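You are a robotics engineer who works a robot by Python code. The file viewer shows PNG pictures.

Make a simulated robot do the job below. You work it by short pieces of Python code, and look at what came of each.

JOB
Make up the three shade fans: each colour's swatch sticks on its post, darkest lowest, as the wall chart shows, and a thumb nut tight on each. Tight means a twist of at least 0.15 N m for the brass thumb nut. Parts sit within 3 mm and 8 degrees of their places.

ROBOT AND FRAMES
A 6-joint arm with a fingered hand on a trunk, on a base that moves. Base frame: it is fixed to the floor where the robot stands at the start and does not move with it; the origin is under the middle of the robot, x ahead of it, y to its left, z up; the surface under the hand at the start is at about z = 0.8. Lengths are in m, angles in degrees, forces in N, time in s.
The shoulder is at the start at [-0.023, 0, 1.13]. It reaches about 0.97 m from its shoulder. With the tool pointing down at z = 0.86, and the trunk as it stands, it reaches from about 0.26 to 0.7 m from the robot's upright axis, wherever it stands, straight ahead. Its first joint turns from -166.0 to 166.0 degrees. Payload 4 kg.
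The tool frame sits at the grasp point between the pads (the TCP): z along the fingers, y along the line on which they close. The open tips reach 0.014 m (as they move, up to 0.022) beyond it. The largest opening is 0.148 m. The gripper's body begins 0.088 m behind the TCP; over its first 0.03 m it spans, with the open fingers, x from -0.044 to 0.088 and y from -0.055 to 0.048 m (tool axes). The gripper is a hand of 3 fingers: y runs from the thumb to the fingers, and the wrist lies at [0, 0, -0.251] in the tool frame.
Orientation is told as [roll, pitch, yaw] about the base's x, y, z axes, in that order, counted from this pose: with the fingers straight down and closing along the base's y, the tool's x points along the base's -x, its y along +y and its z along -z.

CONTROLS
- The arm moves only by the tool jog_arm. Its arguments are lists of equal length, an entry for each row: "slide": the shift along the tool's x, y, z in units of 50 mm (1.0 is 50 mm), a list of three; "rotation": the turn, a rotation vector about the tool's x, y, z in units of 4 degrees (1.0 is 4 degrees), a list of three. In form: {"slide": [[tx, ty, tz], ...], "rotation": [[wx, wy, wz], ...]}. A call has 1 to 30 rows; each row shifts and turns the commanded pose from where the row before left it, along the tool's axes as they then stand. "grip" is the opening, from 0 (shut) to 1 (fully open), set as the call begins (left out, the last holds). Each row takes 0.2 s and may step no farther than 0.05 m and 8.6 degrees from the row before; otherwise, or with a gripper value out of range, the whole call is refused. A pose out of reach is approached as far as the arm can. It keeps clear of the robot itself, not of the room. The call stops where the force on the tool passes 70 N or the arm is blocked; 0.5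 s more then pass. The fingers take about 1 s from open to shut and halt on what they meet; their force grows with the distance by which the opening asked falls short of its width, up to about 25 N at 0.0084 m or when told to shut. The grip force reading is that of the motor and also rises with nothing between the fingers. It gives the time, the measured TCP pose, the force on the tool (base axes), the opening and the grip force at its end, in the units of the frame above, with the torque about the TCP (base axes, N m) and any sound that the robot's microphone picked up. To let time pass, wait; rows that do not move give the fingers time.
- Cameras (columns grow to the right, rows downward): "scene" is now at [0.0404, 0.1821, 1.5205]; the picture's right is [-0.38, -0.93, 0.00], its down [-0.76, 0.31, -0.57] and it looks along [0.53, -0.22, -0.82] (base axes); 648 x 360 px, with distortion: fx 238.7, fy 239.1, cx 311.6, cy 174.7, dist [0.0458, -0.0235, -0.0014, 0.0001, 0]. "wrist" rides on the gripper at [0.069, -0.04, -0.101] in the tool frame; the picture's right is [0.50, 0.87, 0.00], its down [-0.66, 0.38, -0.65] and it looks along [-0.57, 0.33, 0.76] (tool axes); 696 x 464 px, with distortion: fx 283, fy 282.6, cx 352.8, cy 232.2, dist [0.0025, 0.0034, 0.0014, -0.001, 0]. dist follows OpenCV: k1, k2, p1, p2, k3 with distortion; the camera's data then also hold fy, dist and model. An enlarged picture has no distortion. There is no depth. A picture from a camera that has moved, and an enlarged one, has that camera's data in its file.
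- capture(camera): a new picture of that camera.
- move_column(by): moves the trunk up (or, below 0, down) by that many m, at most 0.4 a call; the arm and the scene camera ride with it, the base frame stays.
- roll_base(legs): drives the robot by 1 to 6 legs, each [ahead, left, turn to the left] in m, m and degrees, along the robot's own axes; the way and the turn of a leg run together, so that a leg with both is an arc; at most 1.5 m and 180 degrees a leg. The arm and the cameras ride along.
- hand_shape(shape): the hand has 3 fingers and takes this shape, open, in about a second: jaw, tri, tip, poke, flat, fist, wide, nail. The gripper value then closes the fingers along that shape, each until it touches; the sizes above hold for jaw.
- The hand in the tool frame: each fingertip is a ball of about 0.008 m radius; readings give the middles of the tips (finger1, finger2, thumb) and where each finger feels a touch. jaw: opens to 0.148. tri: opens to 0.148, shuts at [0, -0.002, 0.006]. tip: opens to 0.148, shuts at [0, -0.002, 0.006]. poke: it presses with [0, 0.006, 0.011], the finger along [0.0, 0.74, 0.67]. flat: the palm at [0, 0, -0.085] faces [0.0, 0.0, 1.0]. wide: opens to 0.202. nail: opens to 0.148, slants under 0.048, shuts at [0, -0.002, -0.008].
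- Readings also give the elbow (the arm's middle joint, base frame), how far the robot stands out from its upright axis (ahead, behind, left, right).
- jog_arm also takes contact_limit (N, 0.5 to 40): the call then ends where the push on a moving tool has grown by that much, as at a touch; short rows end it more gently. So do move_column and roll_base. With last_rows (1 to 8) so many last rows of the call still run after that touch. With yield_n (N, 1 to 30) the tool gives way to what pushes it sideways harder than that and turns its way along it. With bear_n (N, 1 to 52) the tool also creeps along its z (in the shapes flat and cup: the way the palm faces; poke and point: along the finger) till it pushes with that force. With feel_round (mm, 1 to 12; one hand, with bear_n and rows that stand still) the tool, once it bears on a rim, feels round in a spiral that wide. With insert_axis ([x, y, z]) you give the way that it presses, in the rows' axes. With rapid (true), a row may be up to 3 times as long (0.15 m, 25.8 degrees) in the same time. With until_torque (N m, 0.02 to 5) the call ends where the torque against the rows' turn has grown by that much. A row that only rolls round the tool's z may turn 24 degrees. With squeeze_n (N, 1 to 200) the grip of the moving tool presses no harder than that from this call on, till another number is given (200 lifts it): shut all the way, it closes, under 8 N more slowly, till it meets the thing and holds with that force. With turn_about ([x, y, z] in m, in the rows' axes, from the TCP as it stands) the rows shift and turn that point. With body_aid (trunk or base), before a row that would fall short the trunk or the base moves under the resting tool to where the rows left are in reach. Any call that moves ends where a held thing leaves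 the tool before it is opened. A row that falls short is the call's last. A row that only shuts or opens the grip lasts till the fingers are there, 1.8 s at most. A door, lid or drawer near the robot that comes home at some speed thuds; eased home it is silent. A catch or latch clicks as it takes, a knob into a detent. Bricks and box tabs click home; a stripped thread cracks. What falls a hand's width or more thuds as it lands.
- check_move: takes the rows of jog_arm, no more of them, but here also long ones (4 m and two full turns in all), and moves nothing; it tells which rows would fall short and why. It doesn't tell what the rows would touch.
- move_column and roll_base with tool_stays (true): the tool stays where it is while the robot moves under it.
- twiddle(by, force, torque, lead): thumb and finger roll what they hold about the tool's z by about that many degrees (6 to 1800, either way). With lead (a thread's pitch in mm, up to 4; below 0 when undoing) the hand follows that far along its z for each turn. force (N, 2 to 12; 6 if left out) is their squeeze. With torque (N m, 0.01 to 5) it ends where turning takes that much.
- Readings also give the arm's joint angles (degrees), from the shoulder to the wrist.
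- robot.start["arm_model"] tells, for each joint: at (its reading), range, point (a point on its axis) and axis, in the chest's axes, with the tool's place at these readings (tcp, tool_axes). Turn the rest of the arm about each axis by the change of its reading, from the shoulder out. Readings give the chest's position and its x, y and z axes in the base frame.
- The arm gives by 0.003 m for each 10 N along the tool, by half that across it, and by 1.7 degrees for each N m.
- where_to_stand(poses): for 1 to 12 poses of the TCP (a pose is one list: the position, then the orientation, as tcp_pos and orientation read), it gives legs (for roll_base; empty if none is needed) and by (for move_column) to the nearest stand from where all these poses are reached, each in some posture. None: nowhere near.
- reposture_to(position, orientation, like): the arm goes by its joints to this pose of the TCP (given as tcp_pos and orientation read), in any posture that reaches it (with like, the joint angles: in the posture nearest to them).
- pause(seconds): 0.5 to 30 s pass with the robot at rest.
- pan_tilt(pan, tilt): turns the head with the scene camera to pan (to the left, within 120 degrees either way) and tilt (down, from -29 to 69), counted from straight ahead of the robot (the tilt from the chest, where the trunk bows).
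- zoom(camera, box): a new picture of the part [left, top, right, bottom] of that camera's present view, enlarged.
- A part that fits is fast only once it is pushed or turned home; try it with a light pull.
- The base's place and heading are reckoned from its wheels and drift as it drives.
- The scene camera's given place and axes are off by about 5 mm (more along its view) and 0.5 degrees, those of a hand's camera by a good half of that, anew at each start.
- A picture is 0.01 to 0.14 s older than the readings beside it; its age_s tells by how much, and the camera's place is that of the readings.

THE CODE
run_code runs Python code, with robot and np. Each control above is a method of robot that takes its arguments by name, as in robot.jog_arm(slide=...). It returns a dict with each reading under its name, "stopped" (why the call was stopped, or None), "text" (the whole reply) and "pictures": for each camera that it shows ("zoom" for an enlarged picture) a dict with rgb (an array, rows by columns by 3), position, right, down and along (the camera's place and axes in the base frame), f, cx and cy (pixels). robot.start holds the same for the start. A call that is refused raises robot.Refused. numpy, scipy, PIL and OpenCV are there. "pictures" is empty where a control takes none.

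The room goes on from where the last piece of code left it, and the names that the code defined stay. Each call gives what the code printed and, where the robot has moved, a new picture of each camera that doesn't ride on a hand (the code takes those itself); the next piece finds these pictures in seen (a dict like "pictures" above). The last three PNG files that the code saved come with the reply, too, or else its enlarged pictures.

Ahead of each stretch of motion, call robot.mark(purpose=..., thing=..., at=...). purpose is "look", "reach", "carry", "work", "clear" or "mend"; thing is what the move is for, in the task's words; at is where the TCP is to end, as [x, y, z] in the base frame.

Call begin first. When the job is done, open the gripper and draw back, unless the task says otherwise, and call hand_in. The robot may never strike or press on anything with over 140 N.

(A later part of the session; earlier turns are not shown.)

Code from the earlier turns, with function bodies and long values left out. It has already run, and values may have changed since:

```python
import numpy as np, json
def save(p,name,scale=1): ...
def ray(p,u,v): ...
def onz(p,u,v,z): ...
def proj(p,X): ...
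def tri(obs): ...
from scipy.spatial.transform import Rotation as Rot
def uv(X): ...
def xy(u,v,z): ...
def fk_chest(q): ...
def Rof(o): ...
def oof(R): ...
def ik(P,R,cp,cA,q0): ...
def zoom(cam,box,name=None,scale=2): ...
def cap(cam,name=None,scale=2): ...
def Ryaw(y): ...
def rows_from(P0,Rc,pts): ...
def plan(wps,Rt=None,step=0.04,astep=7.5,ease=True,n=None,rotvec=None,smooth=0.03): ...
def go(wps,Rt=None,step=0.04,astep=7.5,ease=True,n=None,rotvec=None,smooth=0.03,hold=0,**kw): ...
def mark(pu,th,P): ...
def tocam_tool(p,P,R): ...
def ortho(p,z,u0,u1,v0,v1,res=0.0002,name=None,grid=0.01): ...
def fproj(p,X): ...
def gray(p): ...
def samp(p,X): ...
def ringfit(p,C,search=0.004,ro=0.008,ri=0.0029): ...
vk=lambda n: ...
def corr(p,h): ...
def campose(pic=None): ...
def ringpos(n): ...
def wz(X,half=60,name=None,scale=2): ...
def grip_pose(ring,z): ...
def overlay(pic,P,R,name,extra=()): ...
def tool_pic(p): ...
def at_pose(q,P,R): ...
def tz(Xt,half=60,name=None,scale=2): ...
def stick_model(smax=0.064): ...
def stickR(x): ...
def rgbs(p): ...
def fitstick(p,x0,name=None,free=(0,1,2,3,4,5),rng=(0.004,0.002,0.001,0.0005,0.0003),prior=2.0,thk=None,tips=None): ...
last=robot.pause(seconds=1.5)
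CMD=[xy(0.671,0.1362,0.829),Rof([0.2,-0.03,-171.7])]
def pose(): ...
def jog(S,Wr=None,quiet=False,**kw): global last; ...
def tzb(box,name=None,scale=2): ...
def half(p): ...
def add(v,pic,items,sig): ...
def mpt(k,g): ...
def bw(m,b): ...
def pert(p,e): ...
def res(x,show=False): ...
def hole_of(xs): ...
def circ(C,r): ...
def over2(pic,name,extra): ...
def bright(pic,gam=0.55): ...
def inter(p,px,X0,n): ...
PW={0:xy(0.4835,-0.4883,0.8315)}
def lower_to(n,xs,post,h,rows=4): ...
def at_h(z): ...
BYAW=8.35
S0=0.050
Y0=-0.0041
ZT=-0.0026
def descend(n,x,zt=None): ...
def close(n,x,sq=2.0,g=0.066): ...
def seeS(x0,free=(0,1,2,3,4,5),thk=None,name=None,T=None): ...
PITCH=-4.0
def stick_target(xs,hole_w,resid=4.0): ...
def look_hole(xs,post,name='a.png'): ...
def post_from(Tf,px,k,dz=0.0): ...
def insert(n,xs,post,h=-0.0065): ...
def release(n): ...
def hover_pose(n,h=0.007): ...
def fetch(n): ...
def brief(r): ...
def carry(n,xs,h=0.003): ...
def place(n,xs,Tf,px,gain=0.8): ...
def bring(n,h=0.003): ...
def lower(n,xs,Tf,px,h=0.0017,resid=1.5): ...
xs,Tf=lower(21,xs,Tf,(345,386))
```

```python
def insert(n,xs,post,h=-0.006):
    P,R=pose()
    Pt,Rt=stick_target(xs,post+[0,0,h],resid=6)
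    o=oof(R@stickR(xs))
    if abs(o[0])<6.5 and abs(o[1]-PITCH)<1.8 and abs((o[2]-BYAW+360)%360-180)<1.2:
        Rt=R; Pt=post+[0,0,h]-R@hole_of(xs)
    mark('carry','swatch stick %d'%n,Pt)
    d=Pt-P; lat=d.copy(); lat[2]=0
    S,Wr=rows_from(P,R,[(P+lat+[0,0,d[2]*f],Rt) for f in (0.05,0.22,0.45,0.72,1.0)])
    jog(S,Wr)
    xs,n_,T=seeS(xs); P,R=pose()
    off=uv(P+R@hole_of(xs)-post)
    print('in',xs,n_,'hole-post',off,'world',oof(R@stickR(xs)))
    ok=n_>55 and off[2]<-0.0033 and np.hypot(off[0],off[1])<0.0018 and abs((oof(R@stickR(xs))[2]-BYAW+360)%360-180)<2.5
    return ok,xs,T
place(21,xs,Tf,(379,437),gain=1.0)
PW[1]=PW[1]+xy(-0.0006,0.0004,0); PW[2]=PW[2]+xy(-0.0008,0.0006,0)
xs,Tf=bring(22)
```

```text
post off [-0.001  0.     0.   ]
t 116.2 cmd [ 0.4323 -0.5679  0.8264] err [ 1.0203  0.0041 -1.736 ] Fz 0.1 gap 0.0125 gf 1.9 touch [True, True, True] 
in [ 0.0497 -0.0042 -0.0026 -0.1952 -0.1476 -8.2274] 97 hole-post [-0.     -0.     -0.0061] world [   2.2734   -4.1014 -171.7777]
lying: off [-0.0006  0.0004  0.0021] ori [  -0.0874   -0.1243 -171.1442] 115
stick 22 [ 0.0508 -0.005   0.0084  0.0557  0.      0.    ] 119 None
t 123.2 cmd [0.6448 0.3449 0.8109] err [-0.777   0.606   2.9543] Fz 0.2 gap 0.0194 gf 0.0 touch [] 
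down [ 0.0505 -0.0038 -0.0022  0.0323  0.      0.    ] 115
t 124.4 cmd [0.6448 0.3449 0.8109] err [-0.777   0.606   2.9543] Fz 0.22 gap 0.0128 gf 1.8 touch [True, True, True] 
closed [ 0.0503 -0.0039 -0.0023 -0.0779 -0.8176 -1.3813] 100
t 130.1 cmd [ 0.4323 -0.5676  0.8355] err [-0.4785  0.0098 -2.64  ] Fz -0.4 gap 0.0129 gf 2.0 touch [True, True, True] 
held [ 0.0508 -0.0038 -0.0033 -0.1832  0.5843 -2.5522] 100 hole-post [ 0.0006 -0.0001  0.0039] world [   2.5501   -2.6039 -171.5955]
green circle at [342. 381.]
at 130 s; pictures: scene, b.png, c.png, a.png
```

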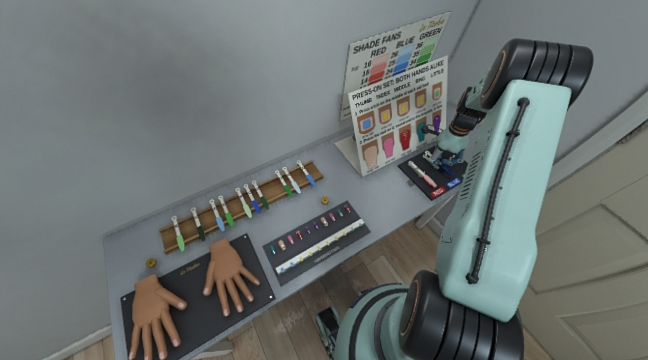

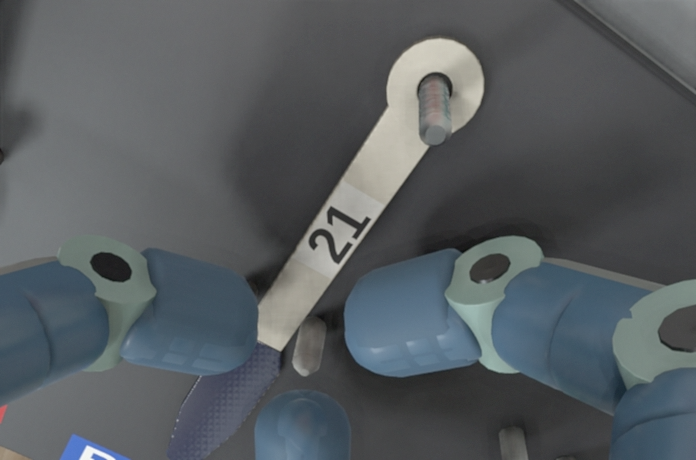

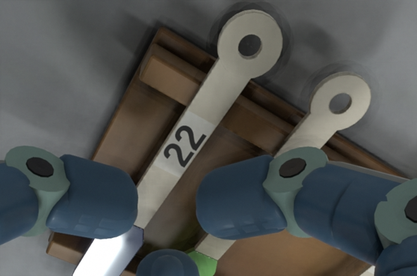

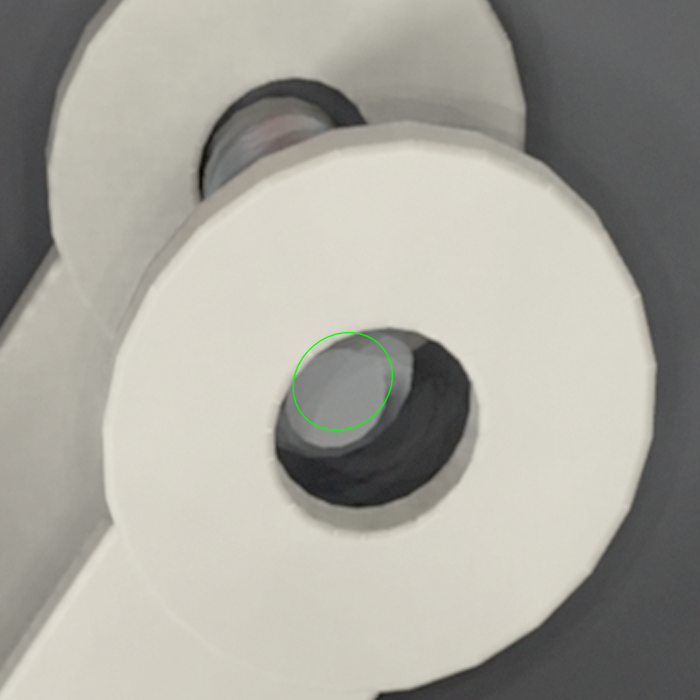

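```python
PW[1][2]=0.8316; PW[2][2]=0.8322
place(22,xs,Tf,(337,399),gain=0.9)
xs,Tf=bring(23)
```

```text
post off [-0.0003  0.      0.    ]
t 131.4 cmd [ 0.4314 -0.5675  0.8262] err [ 0.5935  0.5921 -1.6195] Fz 0.8 gap 0.013 gf 2.0 touch [True, True, True] 
in [ 0.0507 -0.0038 -0.0032 -0.166   0.4981 -2.5207] 84 hole-post [-0.0001 -0.     -0.0061] world [   2.5194   -2.6892 -171.6168]
lying: off [-0.0004  0.0002  0.0016] ori [  -0.0097   -0.1476 -171.6731] 109
stick 23 [ 0.0512 -0.0036  0.0072 -0.028   0.      0.    ] 119 None
t 137.3 cmd [0.6466 0.0737 0.8129] err [-0.0254  0.6213  2.4755] Fz 0.6 gap 0.0216 gf 0.1 touch [] 
down [ 0.0494 -0.0044 -0.0017 -0.0062  0.      0.    ] 120
t 138.5 cmd [0.6466 0.0737 0.8121] err [-0.2813  0.9597  1.5377] Fz 0.34 gap 0.0126 gf 2.1 touch [True, True, True] 
closed [ 0.0501 -0.0035 -0.0037  0.2628 -0.4821 -8.8511] 98
Traceback (most recent call last):
  File "code70", line 4, in <module>
    xs,Tf=bring(23)
          ~~~~~^^^^
  File "code67", line 16, in bring
    assert last['gripper_force']>1.2 and 'touch' in last and all(t is not None for t in last['touch']) and abs(xs[5])<6
           ^^^^^^^^^^^^^^^^^^^^^^^^^^^^^^^^^^^^^^^^^^^^^^^^^^^^^^^^^^^^^^^^^^^^^^^^^^^^^^^^^^^^^^^^^^^^^^^^^^^^^^^^^^^^
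AssertionError
at 139 s; pictures: scene, b.png, c.png
```

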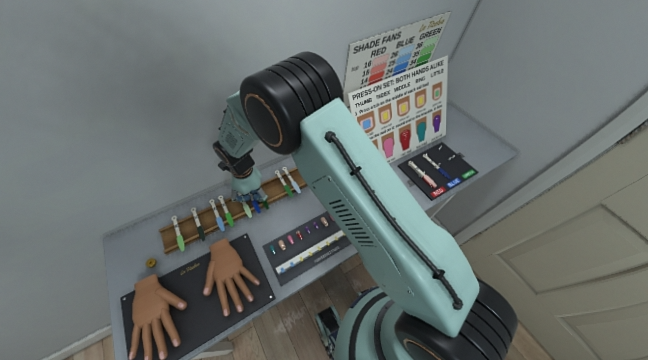

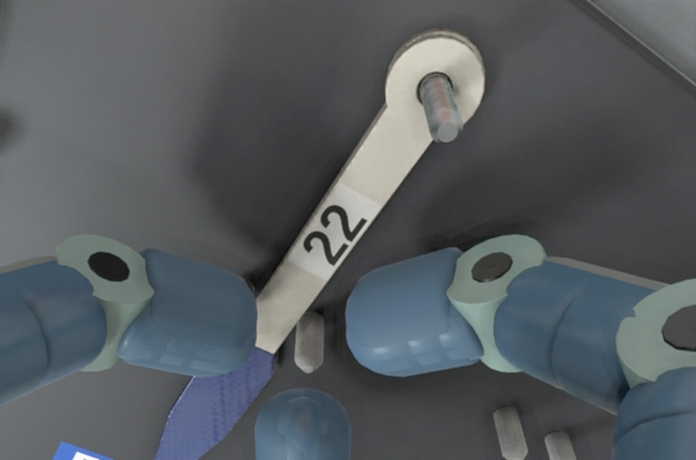

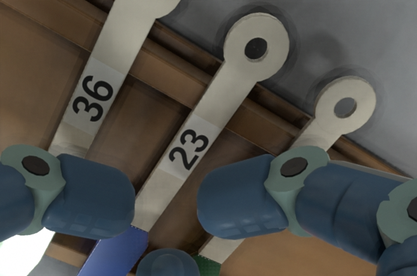

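```python
xs=np.array([0.0501,-0.0035,-0.0037,0.26,-0.48,-8.85])
mark('carry','swatch stick 23',CMD[0]+[0,0,0.016])
jog([[0,0,-0.004/0.05],[0,0,-0.012/0.05]])
xs,n_,T=seeS(xs); print(xs,n_,last['fingertips'])
def stick_target(xs,hole_w,resid=2.5):
    rr=np.clip(xs[5],-resid,resid)
    Rs=Ryaw(BYAW-180)@Rot.from_euler('zyx',[0,PITCH,rr],degrees=True).as_matrix()
    Rt=Rs@stickR(xs).T
    return hole_w-Rt@hole_of(xs),Rt
assert abs(xs[5])<14 and all(t is not None for t in last['touch'])
xs,Tf=carry(23,xs)
```

```text
t 139.4 cmd [0.6466 0.0737 0.8281] err [-1.2002  0.8853  2.2377] Fz -0.2 gap 0.012 gf 2.2 touch [True, True, True] 
[ 0.05   -0.0035 -0.0047  0.7848  0.3509 -9.3748] 96 [[0.0113, 0.007, -0.0097], [-0.0097, 0.0066, -0.0088], [0.0, -0.0143, -0.0089]]
t 143.8 cmd [ 0.4324 -0.5673  0.8345] err [ 0.6163  1.1184 -2.3739] Fz -1.0 gap 0.012 gf 2.4 touch [True, True, True] 
held [ 0.0503 -0.004  -0.0058  0.1764  2.131  -9.083 ] 88 hole-post [0.0004 0.0004 0.0042] world [   2.1626   -2.2446 -171.1499]
green circle at [374. 394.]
at 144 s; pictures: scene, a.png
```

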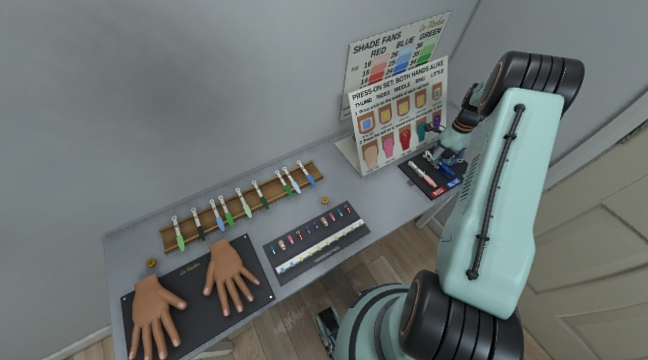

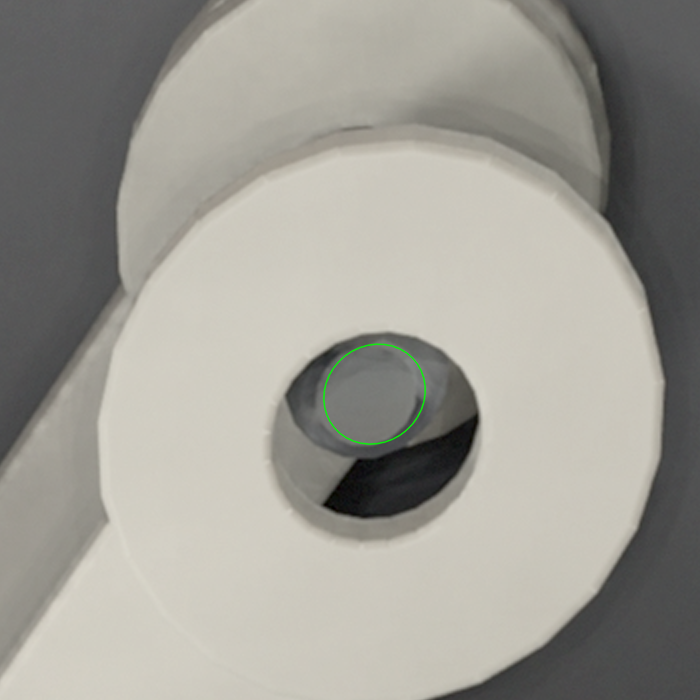

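```python
def insert(n,xs,post,h=-0.0058):
    P,R=pose(); hl=hole_of(xs); hw=P+R@hl
    Rt=R; o=oof(R@stickR(xs))
    if (post+[0,0,h]-R@hl)[2]<post[2]-0.0052 or abs((o[2]-BYAW+360)%360-180)>1.2:
        Rt=stick_target(xs,post,resid=abs(o[0])+0.1)[1]
        Rs=Ryaw(BYAW-180)@Rot.from_euler('zyx',[0,PITCH-0.5,-o[0]],degrees=True).as_matrix(); Rt=Rs@stickR(xs).T
    mark('carry','swatch stick %d'%n,post+[0,0,h]-Rt@hl)
    h0=hw[2]-post[2]; pts=[]
    for z_,f in ((h0-0.0005,0),(0.0008,0),(-0.0014,0),(-0.0035,0.5),(h,1)):
        Rf=R@Rot.from_rotvec(Rot.from_matrix(R.T@Rt).as_rotvec()*f).as_matrix()
        pts.append((post+[0,0,min(z_,h0-0.0003)]-Rf@hl,Rf))
    jog(*rows_from(P,R,pts))
    xs,n_,T=seeS(xs); P,R=pose()
    off=uv(P+R@hole_of(xs)-post)
    print('in',xs,n_,'hole-post',off,'world',oof(R@stickR(xs)))
    ok=n_>55 and off[2]<-0.0033 and np.hypot(off[0],off[1])<0.0018 and abs((oof(R@stickR(xs))[2]-BYAW+360)%360-180)<2.5
    return ok,xs,T
def place(n,xs,Tf,px,gain=0.9):
    k=n//10-1
    d=post_from(Tf,px,k)-PW[k]; print('post off',uv(d))
    post=PW[k]+gain*d
    ok,xs,T=insert(n,xs,post)
    globals()['xs']=xs; globals()['post']=post
    if not ok:
        globals()['xs'],globals()['Tf']=look_hole(xs,post); raise RuntimeError('not threaded')
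    if not release(n): raise RuntimeError('not lying right')
def close(n,x,sq=2.0,g=0.066):
    mark('work','swatch stick %d'%n,CMD[0])
    if x[2]>-0.0020:
        jog([[0,0,(x[2]+0.0024)/0.05]],quiet=True)
    jog([[0,0,0],[0,0,0],[0,0,0]],grip=g,squeeze_n=sq)
    xs,n_,T=seeS([x[0],x[1],ZT,0,0,0]); print('closed',xs,n_)
    return xs,T
def bring(n,h=0.003):
    x=fetch(n); x=descend(n,x,zt=-0.00295)
    assert abs(x[2]-ZT)<0.0012 and abs(x[1]-Y0)<0.0016 and abs(x[0]-S0)<0.0016
    xs,T=close(n,x); globals()['xs']=xs
    assert last['gripper_force']>1.2 and 'touch' in last and all(t is not None for t in last['touch']) and abs(xs[5])<10
    return carry(n,xs,h)
place(23,xs,Tf,(368,398))
xs,Tf=bring(24)
```

```text
post off [-0.0002  0.0001  0.    ]
t 145.3 cmd [ 0.4317 -0.567   0.8265] err [ 0.5149 -0.0952 -2.2064] Fz 0.2 gap 0.0119 gf 2.0 touch [True, True, True] 
in [ 0.0503 -0.004  -0.0059  0.2128  2.2576 -9.1629] 73 hole-post [-0.     -0.     -0.0057] world [   2.2509   -4.3686 -171.8487]
lying: off [-0.0002 -0.0004  0.0015] ori [  -0.6057    0.0098 -171.8331] 108
stick 24 [ 0.0501 -0.0038  0.0077 -0.105   0.      0.    ] 119 None
t 150.1 cmd [ 0.6465 -0.1358  0.8128] err [0.2527 1.0732 1.1998] Fz -0.4 gap 0.0211 gf 0.1 touch [] 
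down [ 0.0496 -0.0052 -0.0028 -0.1437  0.      0.    ] 119
t 151.5 cmd [ 0.6465 -0.1358  0.8128] err [0.1537 1.087  1.1998] Fz 0.23 gap 0.0126 gf 2.2 touch [True, True, True] 
closed [ 0.0499 -0.0039 -0.003  -0.1626 -0.0368 -0.6179] 103
t 155.3 cmd [ 0.4326 -0.5676  0.8362] err [ 1.405  -0.8169 -1.286 ] Fz 0.5 gap 0.0125 gf 2.2 touch [True, True, True] 
held [ 0.0502 -0.0038 -0.0024 -0.097  -0.6805 -1.3238] 95 hole-post [ 0.0003 -0.0002  0.0024] world [   1.3299   -4.6438 -171.7744]
green circle at [362. 397.]
at 155 s; pictures: scene, b.png, c.png, a.png
```

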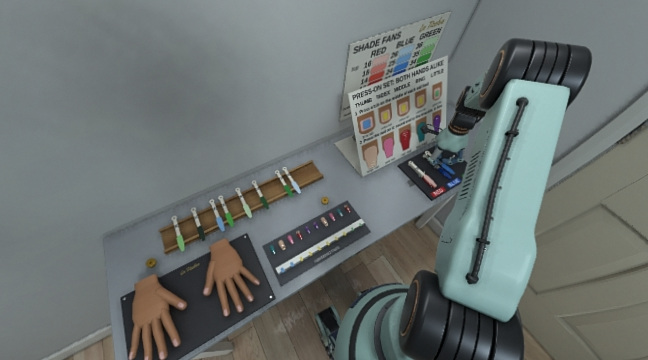

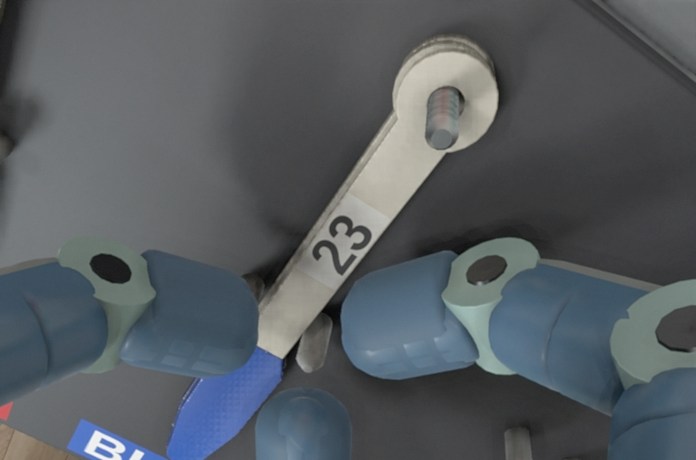

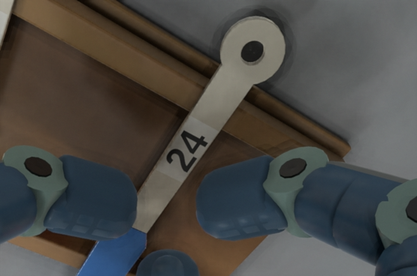

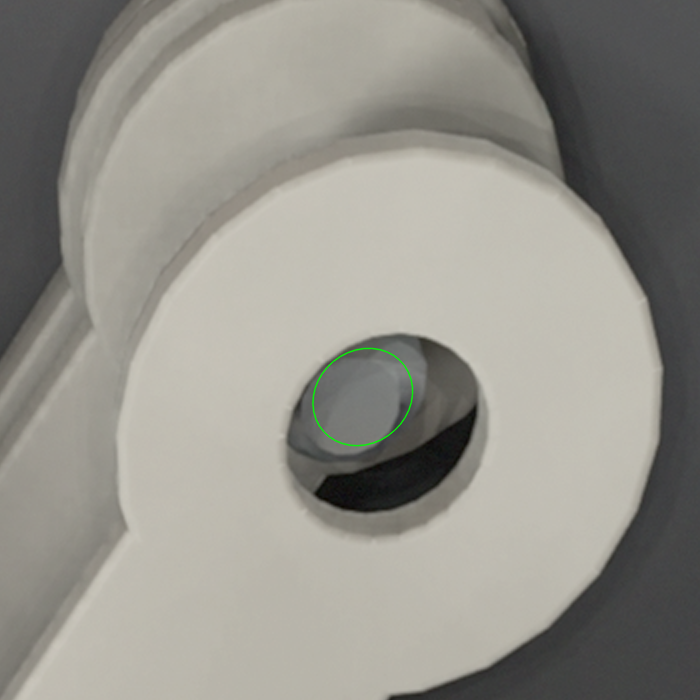

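```python
place(24,xs,Tf,(351,406))
PW[1]=PW[1]+xy(-0.0004,0.0001,0); PW[2]=PW[2]+xy(-0.0004,0.0001,0)
xs,Tf=bring(25)
```

```text
post off [-0.0004  0.0001  0.    ]
t 156.7 cmd [ 0.432  -0.5673  0.828 ] err [ 1.1446 -0.2676 -1.8636] Fz 0.1 gap 0.0122 gf 2.5 touch [False, True, True] 
in [ 0.0502 -0.0027 -0.0029  0.4953 -0.2546 -0.8519] 78 hole-post [-0.     -0.0011 -0.0053] world [   0.9015   -4.2082 -172.3562]
lying: off [-0.0005 -0.0006  0.0024] ori [  -0.4436    0.0381 -172.316 ] 114
stick 25 [ 0.0512 -0.0028  0.0075  0.0802  0.      0.    ] 119 None
t 163.1 cmd [0.646  0.1928 0.8118] err [-0.5655  1.8617  1.4927] Fz -0.8 gap 0.0213 gf 0.0 touch [] 
down [ 0.0501 -0.0048 -0.0031  0.0606  0.      0.    ] 117
t 164.2 cmd [0.646  0.1928 0.8118] err [-0.6783  1.7764  1.4927] Fz 0.03 gap 0.0129 gf 2.2 touch [True, True, True] 
closed [ 0.0501 -0.0042 -0.0031 -0.6773 -1.0386 -3.1275] 98
t 169.4 cmd [ 0.432  -0.5672  0.8352] err [-0.2093  0.7771 -1.9519] Fz 0.1 gap 0.0129 gf 2.1 touch [True, True, True] 
held [ 0.0508 -0.0038 -0.0023 -0.3052 -1.4546 -9.917 ] 86 hole-post [ 0.0007 -0.0005  0.0022] world [   9.3318   -4.4135 -172.3914]
green circle at [336. 404.]
at 169 s; pictures: scene, b.png, c.png, a.png
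```

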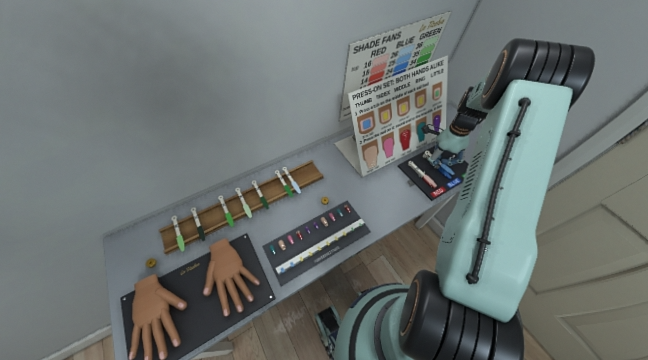

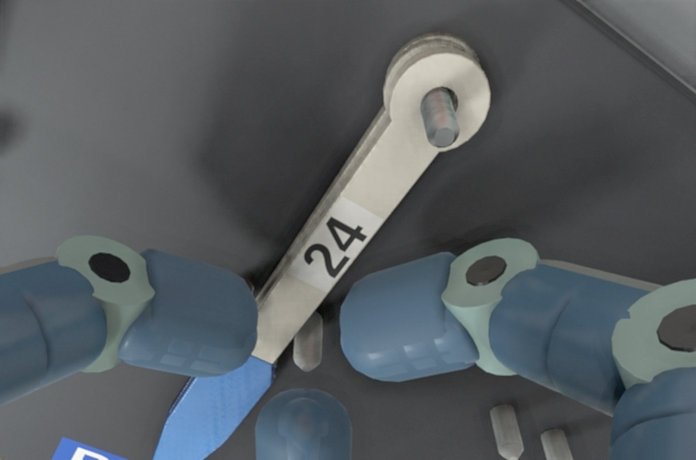

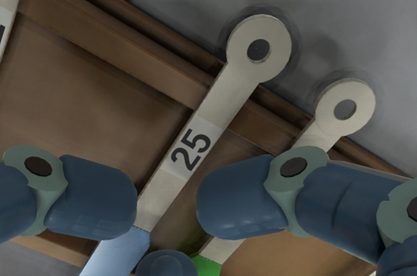

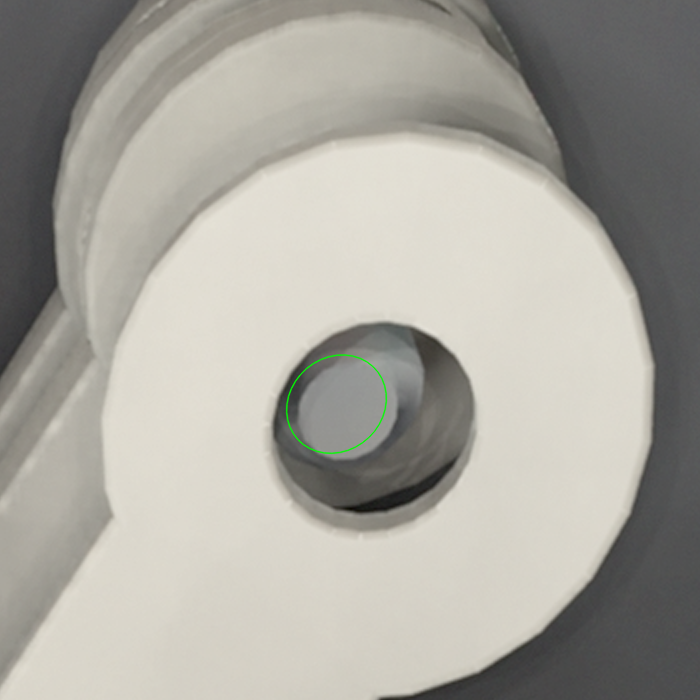

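```python
xs,Tf=lower(25,xs,Tf,(347,409),h=0.0018)
```

```text
post off [ 0.0001 -0.0004  0.    ]
t 170.2 cmd [ 0.4313 -0.5672  0.8339] err [ 1.7323 -0.0599 -1.72  ] Fz -1.0 gap 0.0129 gf 2.1 touch [True, True, True] 
held [  0.0508  -0.0038  -0.0023  -0.3314  -1.4251 -10.4493] 84 hole-post [-0.     -0.      0.0018] world [   2.035    -3.9725 -171.7412]
green circle at [371. 403.]
at 170 s; pictures: scene, a.png
```

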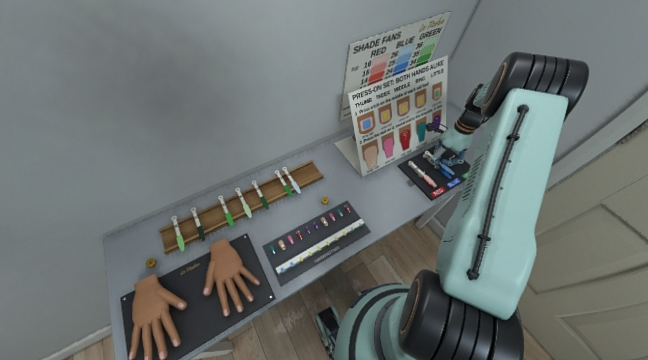

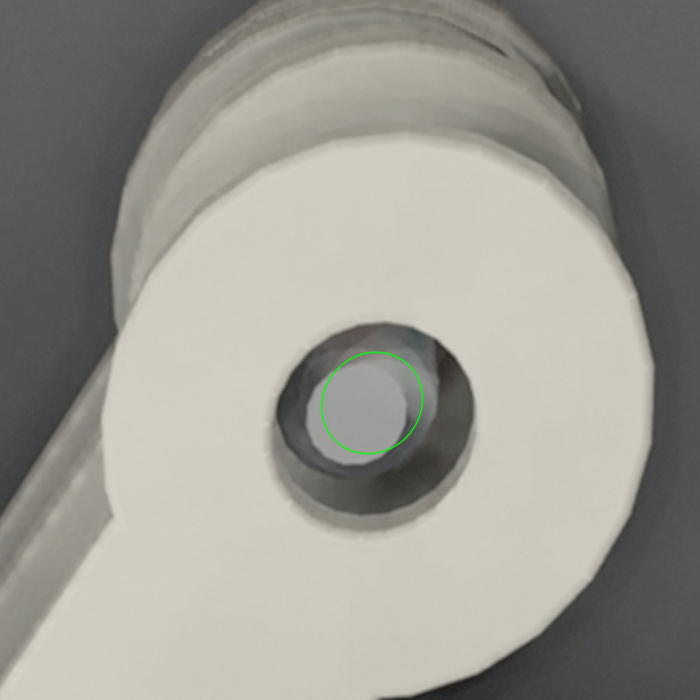

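```python
def bring(n,h=0.003):
    x=fetch(n); x=descend(n,x,zt=-0.0027)
    assert abs(x[2]-ZT)<0.0012 and abs(x[1]-Y0)<0.0016 and abs(x[0]-S0)<0.0016
    xs,T=close(n,x); globals()['xs']=xs
    assert last['gripper_force']>1.2 and 'touch' in last and all(t is not None for t in last['touch']) and abs(xs[5])<10
    return carry(n,xs,h)
place(25,xs,Tf,(356,413),gain=1.0)
xs,Tf=bring(26)
```

```text
post off [-0.0004 -0.0002  0.    ]
t 171.5 cmd [ 0.4309 -0.567   0.8268] err [-0.0609  0.9789 -0.9165] Fz -0.5 gap 0.0129 gf 1.8 touch [True, True, True] 
in [  0.0507  -0.0035  -0.0023  -0.0342  -1.3055 -11.0779] 75 hole-post [-0.0001 -0.0003 -0.0058] world [   2.6938   -4.3668 -172.1181]
lying: off [ 0.     -0.0013  0.0012] ori [  -0.2404   -0.2455 -172.1161] 111
stick 26 [ 0.0507 -0.0036  0.0066 -0.1175  0.      0.    ] 117 None
t 176.8 cmd [ 0.6467 -0.076   0.814 ] err [-1.2385  1.4941  1.7379] Fz -0.7 gap 0.0209 gf 0.0 touch [] 
down [ 0.0499 -0.0043 -0.0015 -0.1813  0.      0.    ] 113
t 178.4 cmd [ 0.6467 -0.076   0.813 ] err [-0.8835  1.1419  2.6876] Fz 0.11 gap 0.0119 gf 1.7 touch [True, True, True] 
closed [ 0.0496 -0.0041 -0.0024 -0.3264 -0.1736 -0.039 ] 105
t 182.4 cmd [ 0.4325 -0.5676  0.8366] err [ 0.6844  0.4726 -2.9124] Fz 0.2 gap 0.0117 gf 1.8 touch [True, True, True] 
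held [ 0.0499 -0.004  -0.0036 -0.2382  1.1508 -2.3981] 90 hole-post [ 0.0003 -0.0001  0.0042] world [   2.4071   -2.6864 -171.6928]
green circle at [349. 371.]
at 182 s; pictures: scene, b.png, c.png, a.png
```

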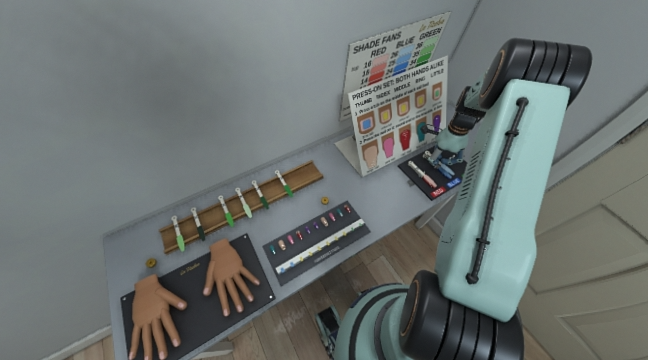

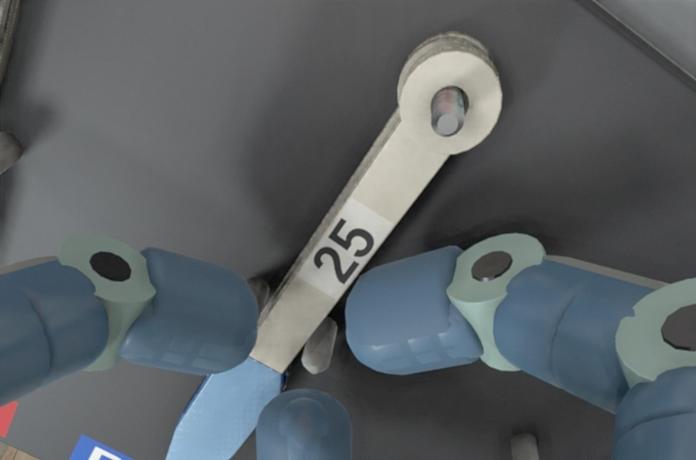

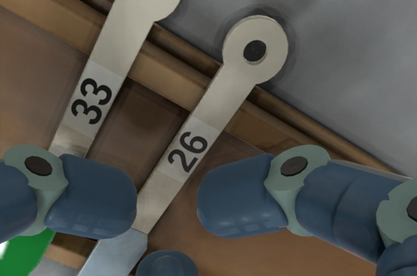

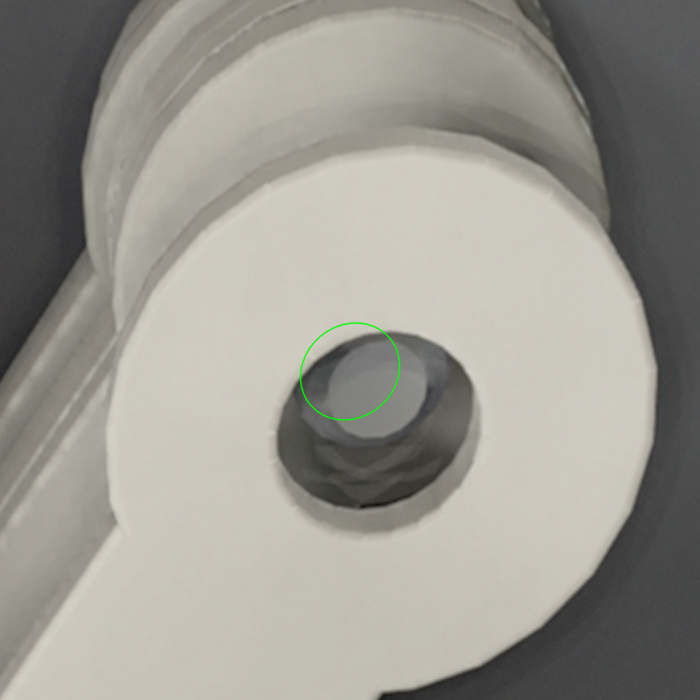

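```python
place(26,xs,Tf,(376,390),gain=0.8)
PW[2]=PW[2]+xy(0,-0.0003,0)
xs,Tf=bring(31,0.004)
Wg=cap('wrist','c.png',1.3)
```

```text
post off [-0.     -0.0011  0.    ]
t 183.9 cmd [ 0.4321 -0.5683  0.8266] err [ 0.0607  0.7393 -1.8926] Fz -0.3 gap 0.0117 gf 2.2 touch [True, True, True] 
in [ 0.0498 -0.004  -0.0036 -0.2551  1.1127 -2.8139] 87 hole-post [-0.     -0.     -0.0059] world [   2.8215   -2.7274 -171.6696]
lying: off [-0.0001 -0.0009  0.0015] ori [  -0.1967    0.2053 -171.8404] 113
stick 31 [ 0.0521 -0.0047  0.0072  0.22    0.      0.    ] 115 None
t 190.2 cmd [0.6466 0.2547 0.8122] err [-2.31    0.0141 -0.0607] Fz 0.6 gap 0.0199 gf 0.0 touch [] 
down [ 0.0499 -0.0043 -0.0025 -0.3117  0.      0.    ] 119
t 191.4 cmd [0.6466 0.2547 0.8122] err [-2.2963  0.1131  0.3393] Fz 0.18 gap 0.0125 gf 1.5 touch [True, True, True] 
closed [ 0.0499 -0.0039 -0.0026 -0.471  -0.0926 -0.0604] 100
t 196.9 cmd [ 0.4324 -0.6424  0.8381] err [-0.6162  0.855  -1.085 ] Fz 0.6 gap 0.0121 gf 2.3 touch [True, True, True] 
held [ 0.0503 -0.0042 -0.0026 -0.7945  0.0604 -2.1465] 106 hole-post [0.0005 0.0002 0.0039] world [   2.1258   -3.8763 -171.3281]
green circle at [356. 387.]
at 197 s; pictures: scene, b.png, a.png, c.png
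```

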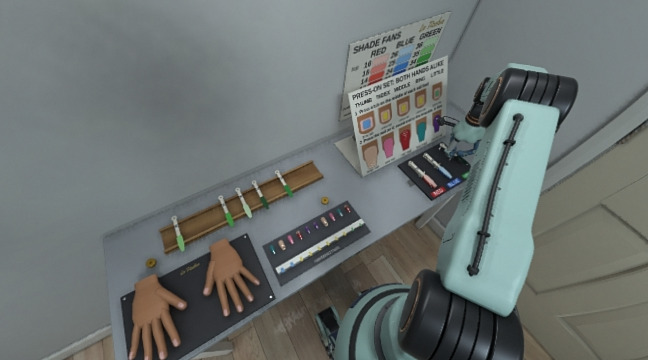

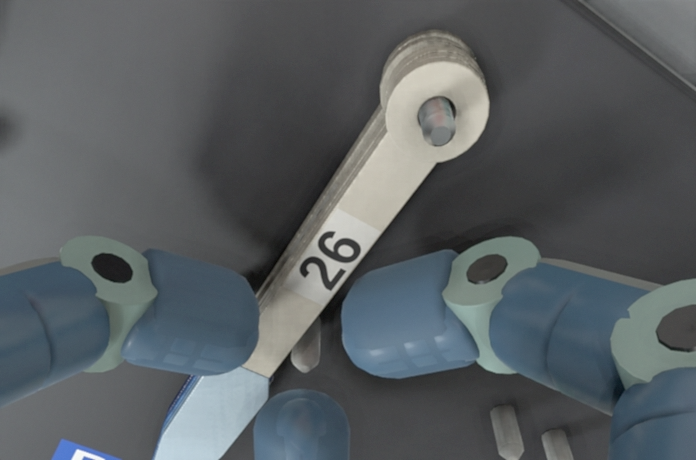

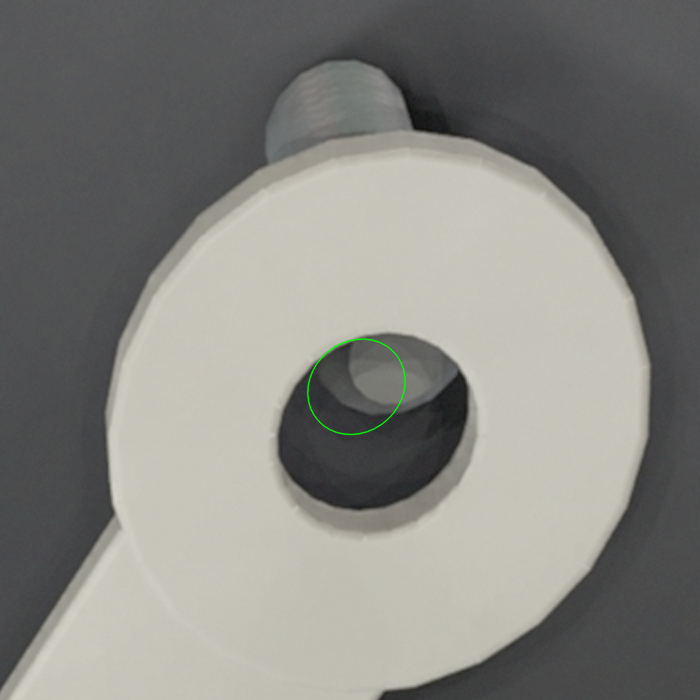

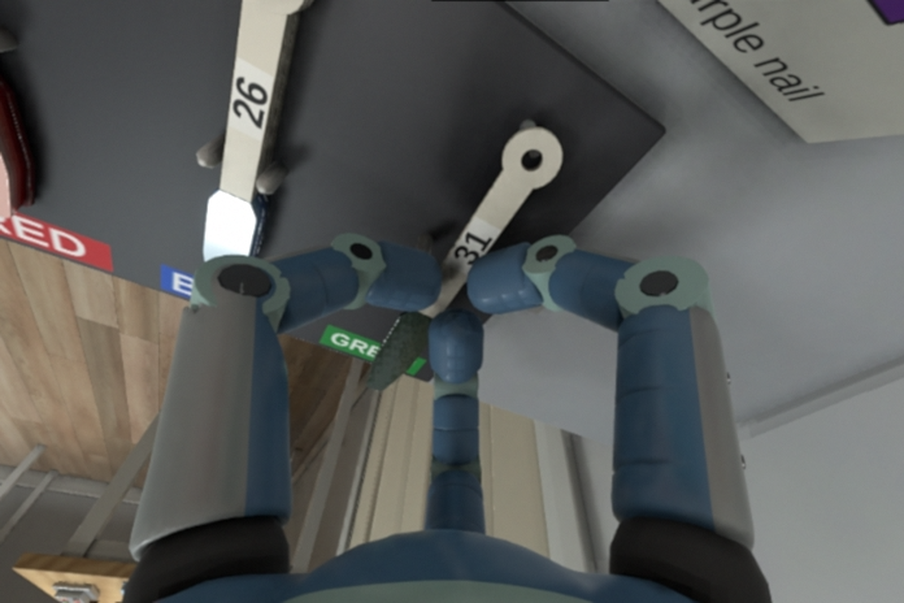

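```python
xs,Tf=lower(31,xs,Tf,(397,358),h=0.0018,resid=2.5)
```

```text
post off [ 0.0014 -0.0005  0.    ]
t 197.7 cmd [ 0.4333 -0.6427  0.8361] err [-0.2417  0.8118 -2.3804] Fz 0.4 gap 0.0121 gf 1.7 touch [True, True, True] 
held [ 0.0503 -0.0042 -0.0025 -0.7771  0.0358 -2.36  ] 105 hole-post [-0.     -0.      0.0018] world [   2.3662   -4.024  -171.8184]
green circle at [367. 399.]
at 198 s; pictures: scene, a.png
```

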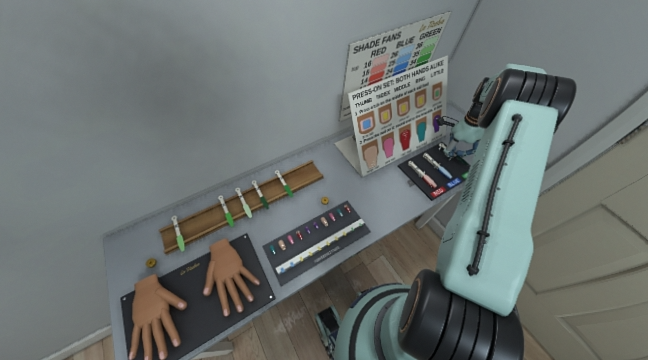

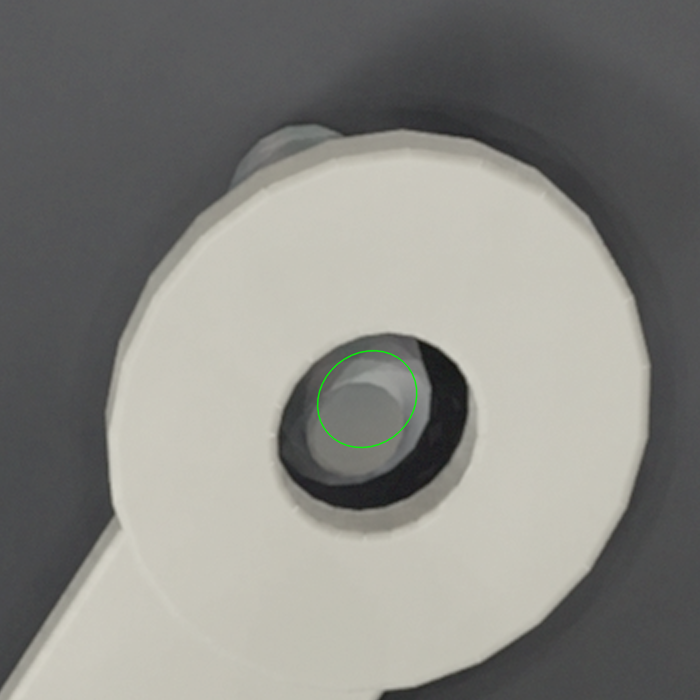

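```python
place(31,xs,Tf,(355,428),gain=1.0)
PW[2]=PW[2]+xy(0.0005,-0.0005,0)
xs,Tf=bring(32)
```

```text
post off [ 0.0005 -0.0008  0.    ]
t 199.1 cmd [ 0.4324 -0.643   0.8285] err [-0.2272  1.2715 -1.8129] Fz -0.2 gap 0.0121 gf 2.3 touch [True, True, True] 
in [ 0.0503 -0.0042 -0.0025 -0.8287  0.0651 -2.7827] 97 hole-post [-0.      0.     -0.0058] world [   2.7855   -4.0029 -171.7653]
lying: off [ 0.0007 -0.0005  0.0012] ori [  -0.3281   -0.2061 -171.1473] 110
stick 32 [ 0.0507 -0.0051  0.0063 -0.237   0.      0.    ] 118 None
t 205.4 cmd [0.6462 0.0451 0.8138] err [0.7023 0.8428 1.6832] Fz 0.1 gap 0.0212 gf 0.1 touch [] 
down [ 0.0499 -0.0034 -0.0026  0.1933  0.      0.    ] 114
t 206.6 cmd [0.6462 0.0451 0.8138] err [0.8013 0.8291 1.9832] Fz 0.16 gap 0.012 gf 1.9 touch [True, True, True] 
closed [ 0.0498 -0.0042 -0.0024 -0.5221 -0.1539  0.7637] 102
t 211.3 cmd [ 0.433  -0.6432  0.8372] err [-0.6821  1.7875 -2.1055] Fz 0.6 gap 0.012 gf 2.3 touch [True, True, True] 
held [ 0.05   -0.0047 -0.0035 -0.7709  1.2143 -3.6799] 101 hole-post [0.0004 0.0004 0.004 ] world [   3.6744   -2.6904 -171.273 ]
green circle at [361. 384.]
at 211 s; pictures: scene, b.png, c.png, a.png
```

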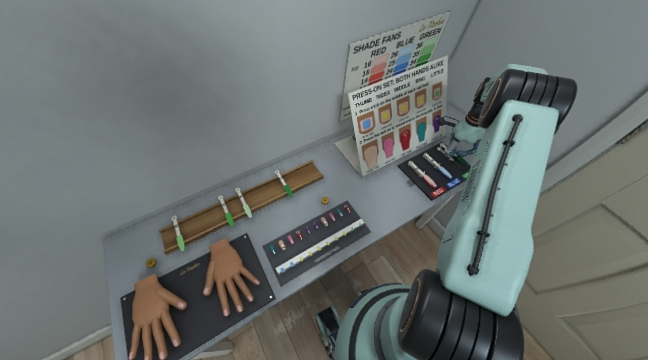

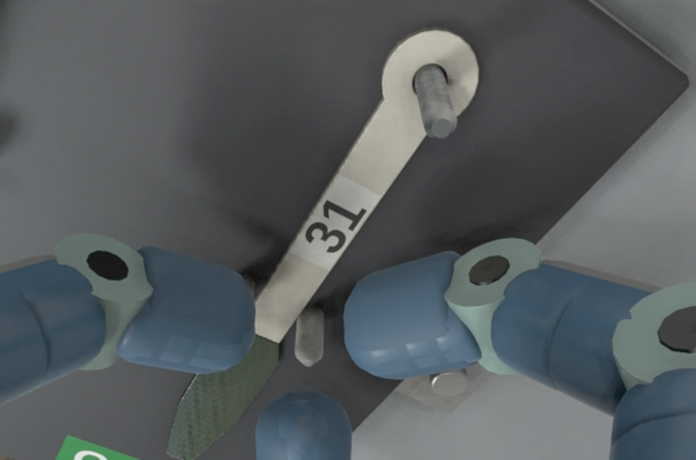

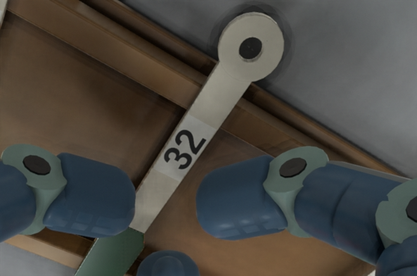

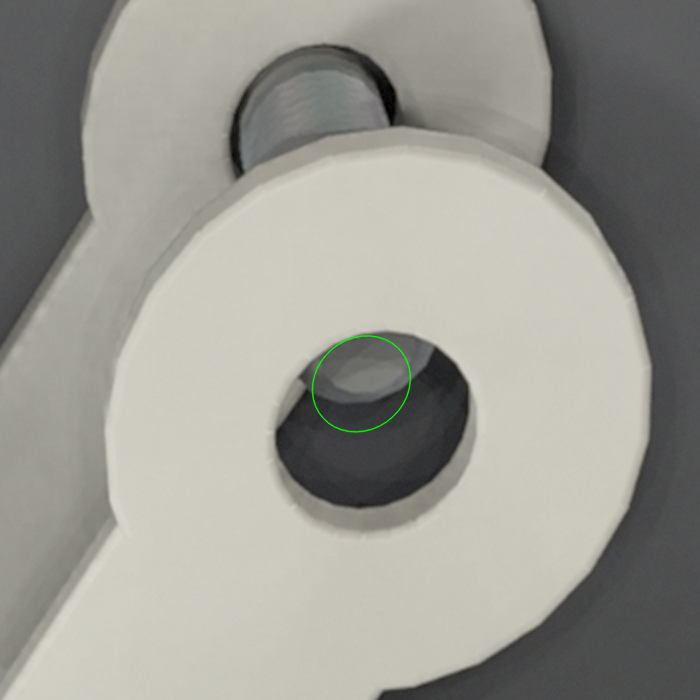

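```python
xs,Tf=lower(32,xs,Tf,(362,372),h=0.0016,resid=3.7)
```

```text
post off [0.0003 0.0002 0.    ]
t 212.3 cmd [ 0.433  -0.6428  0.8359] err [-0.5273  1.4236 -1.7314] Fz -0.2 gap 0.012 gf 1.6 touch [True, True, True] 
held [ 0.05   -0.0047 -0.0035 -0.7714  1.2406 -3.4769] 100 hole-post [0.     0.     0.0016] world [   3.4865   -3.9626 -171.9092]
green circle at [366. 399.]
at 212 s; pictures: scene, a.png
```

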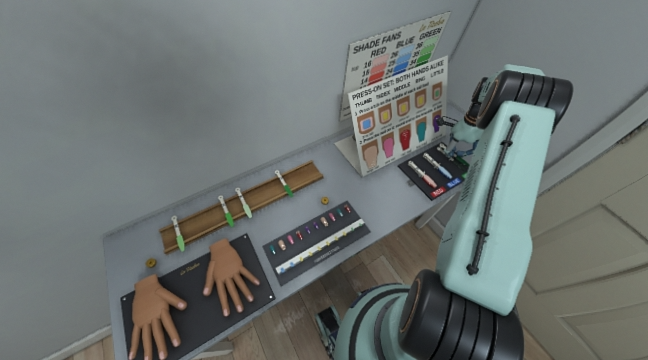

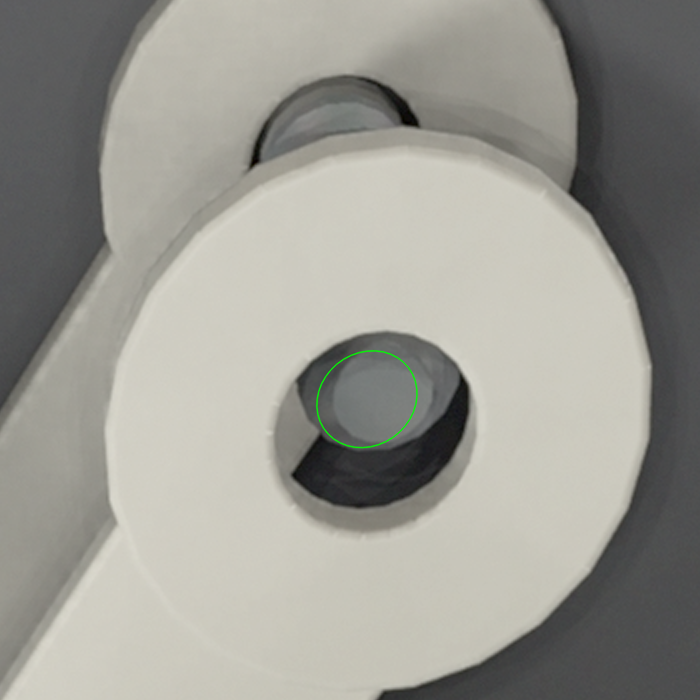

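```python
place(32,xs,Tf,(379,398),gain=1.0)
PW[2]=PW[2]+xy(0.0004,-0.0001,0)
xs,Tf=bring(33,0.0022)
```

```text
post off [ 0.0005 -0.0001  0.    ]
t 213.6 cmd [ 0.4332 -0.6432  0.8285] err [-0.5059  1.2957 -2.6973] Fz -1.5 gap 0.012 gf 1.6 touch [True, True, True] 
in [ 0.05   -0.0047 -0.0035 -0.7826  1.2513 -3.7296] 86 hole-post [-0.     -0.     -0.0058] world [   3.738    -3.9564 -171.892 ]
lying: off [ 0.0009 -0.0001  0.0019] ori [  -0.8054    0.1056 -171.6408] 105
stick 33 [ 0.0506 -0.0045  0.0064 -0.1293  0.      0.    ] 119 None
t 219.4 cmd [ 0.6465 -0.0452  0.8141] err [-1.3788  0.7458  0.7644] Fz -0.4 gap 0.0221 gf 0.1 touch [] 
down [ 0.0503 -0.0037 -0.0023  0.0303  0.      0.    ] 118
t 220.6 cmd [ 0.6465 -0.0452  0.8141] err [-1.4916  0.6605  0.8644] Fz -0.17 gap 0.0144 gf 2.2 touch [True, True, True] 
closed [ 0.0507 -0.0042 -0.0023 -0.0966 -0.1156  1.0938] 103
t 223.3 cmd [ 0.4639 -0.3252  0.8709] err [-2.2638  0.5386 -2.0572] Fz -0.3 gap 0.0112 gf 2.0 touch [] STOP stopped in row 12: the held thing left the tool; the commanded pose is now the measured one
held [  0.0513  -0.0055  -0.0034 -10.8349   7.0544   0.856 ] 5 hole-post [0.0322 0.3199 0.0391] world [   0.0942    5.0398 -160.8545]
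green circle at [3381. 2772.]
at 223 s; pictures: scene, b.png, c.png, a.png
```

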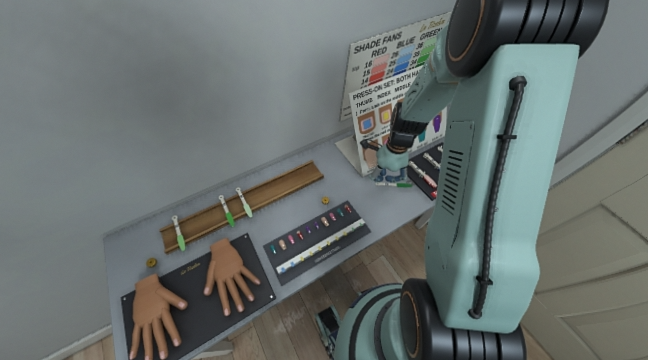

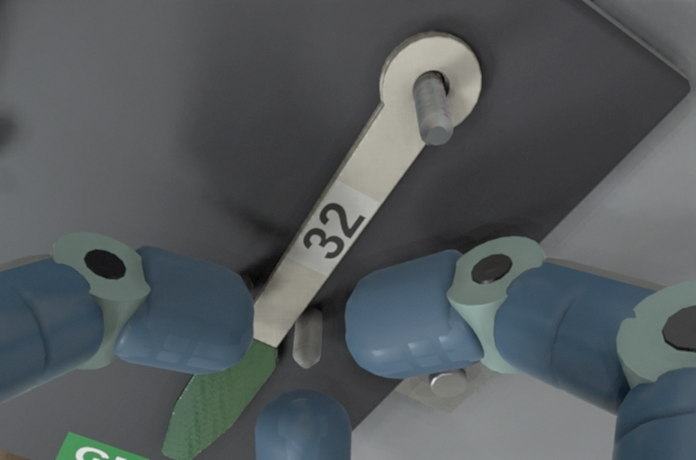

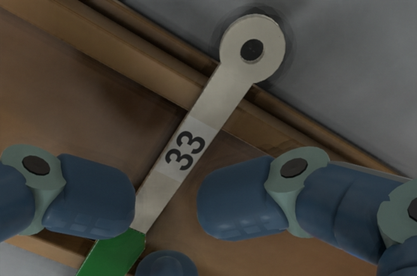

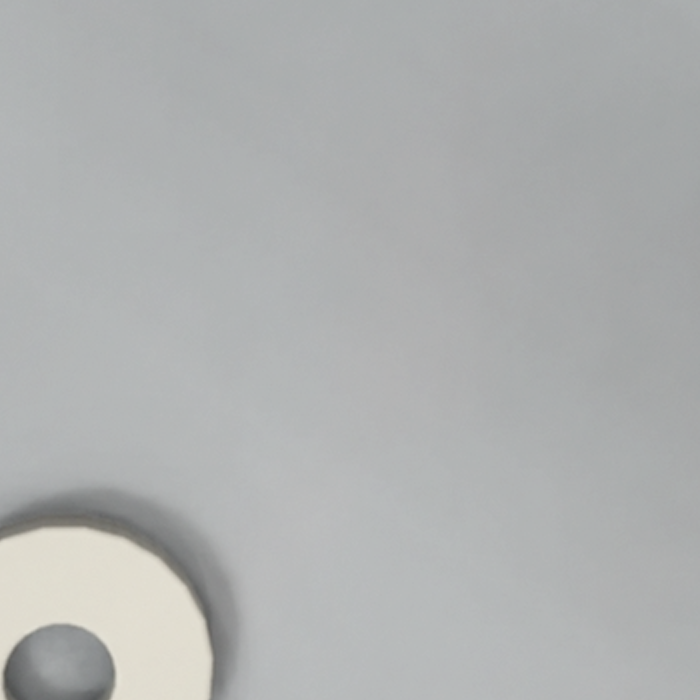

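```python
print(last['text'])
Wd=cap('wrist','a.png',1.5)
Zd=zoom('scene',[355,150,445,210],'b.png',1.5)
```

```text
time: 223.3
tcp_pos: [0.5019, -0.2581, 0.8688]
orientation: [-0.6, -1.6, -171.6]
force: [-0.6, -0.1, -0.3]
ft_torque: [0.01, 0.01, -0.02]
finger_gap: 0.0112
gripper_force: 2.0
shape: nail
fingertips: [[0.0096, 0.0065, -0.009], [-0.0099, 0.0062, -0.0096], [-0.0005, -0.0128, -0.0091]]
joint angles: [27.8, 28.8, 0.0, 118.5, 6.7, 28.1, 48.0]
elbow: [0.3556, -0.1563, 1.4135]
joints allow a turn about the tool's z of: [120.0, -220.0]
trunk travel left (down, up): [-0.279, 0.038]
robot x, y, heading: [0.1498, -0.0569, 0.1]
stands out: [0.446, 0.275, 0.354, 0.26]
chest position: [0.0955, -0.0583, 1.1338]
chest axes: [[0.9918, 0.0016, -0.128], [-0.0017, 1.0, -0.0005], [0.128, 0.0007, 0.9918]]
head pan, tilt: [-22.2, 55.3]
stopped in row 12: the held thing left the tool; the commanded pose is now the measured one
at 223 s; pictures: a.png, b.png
```

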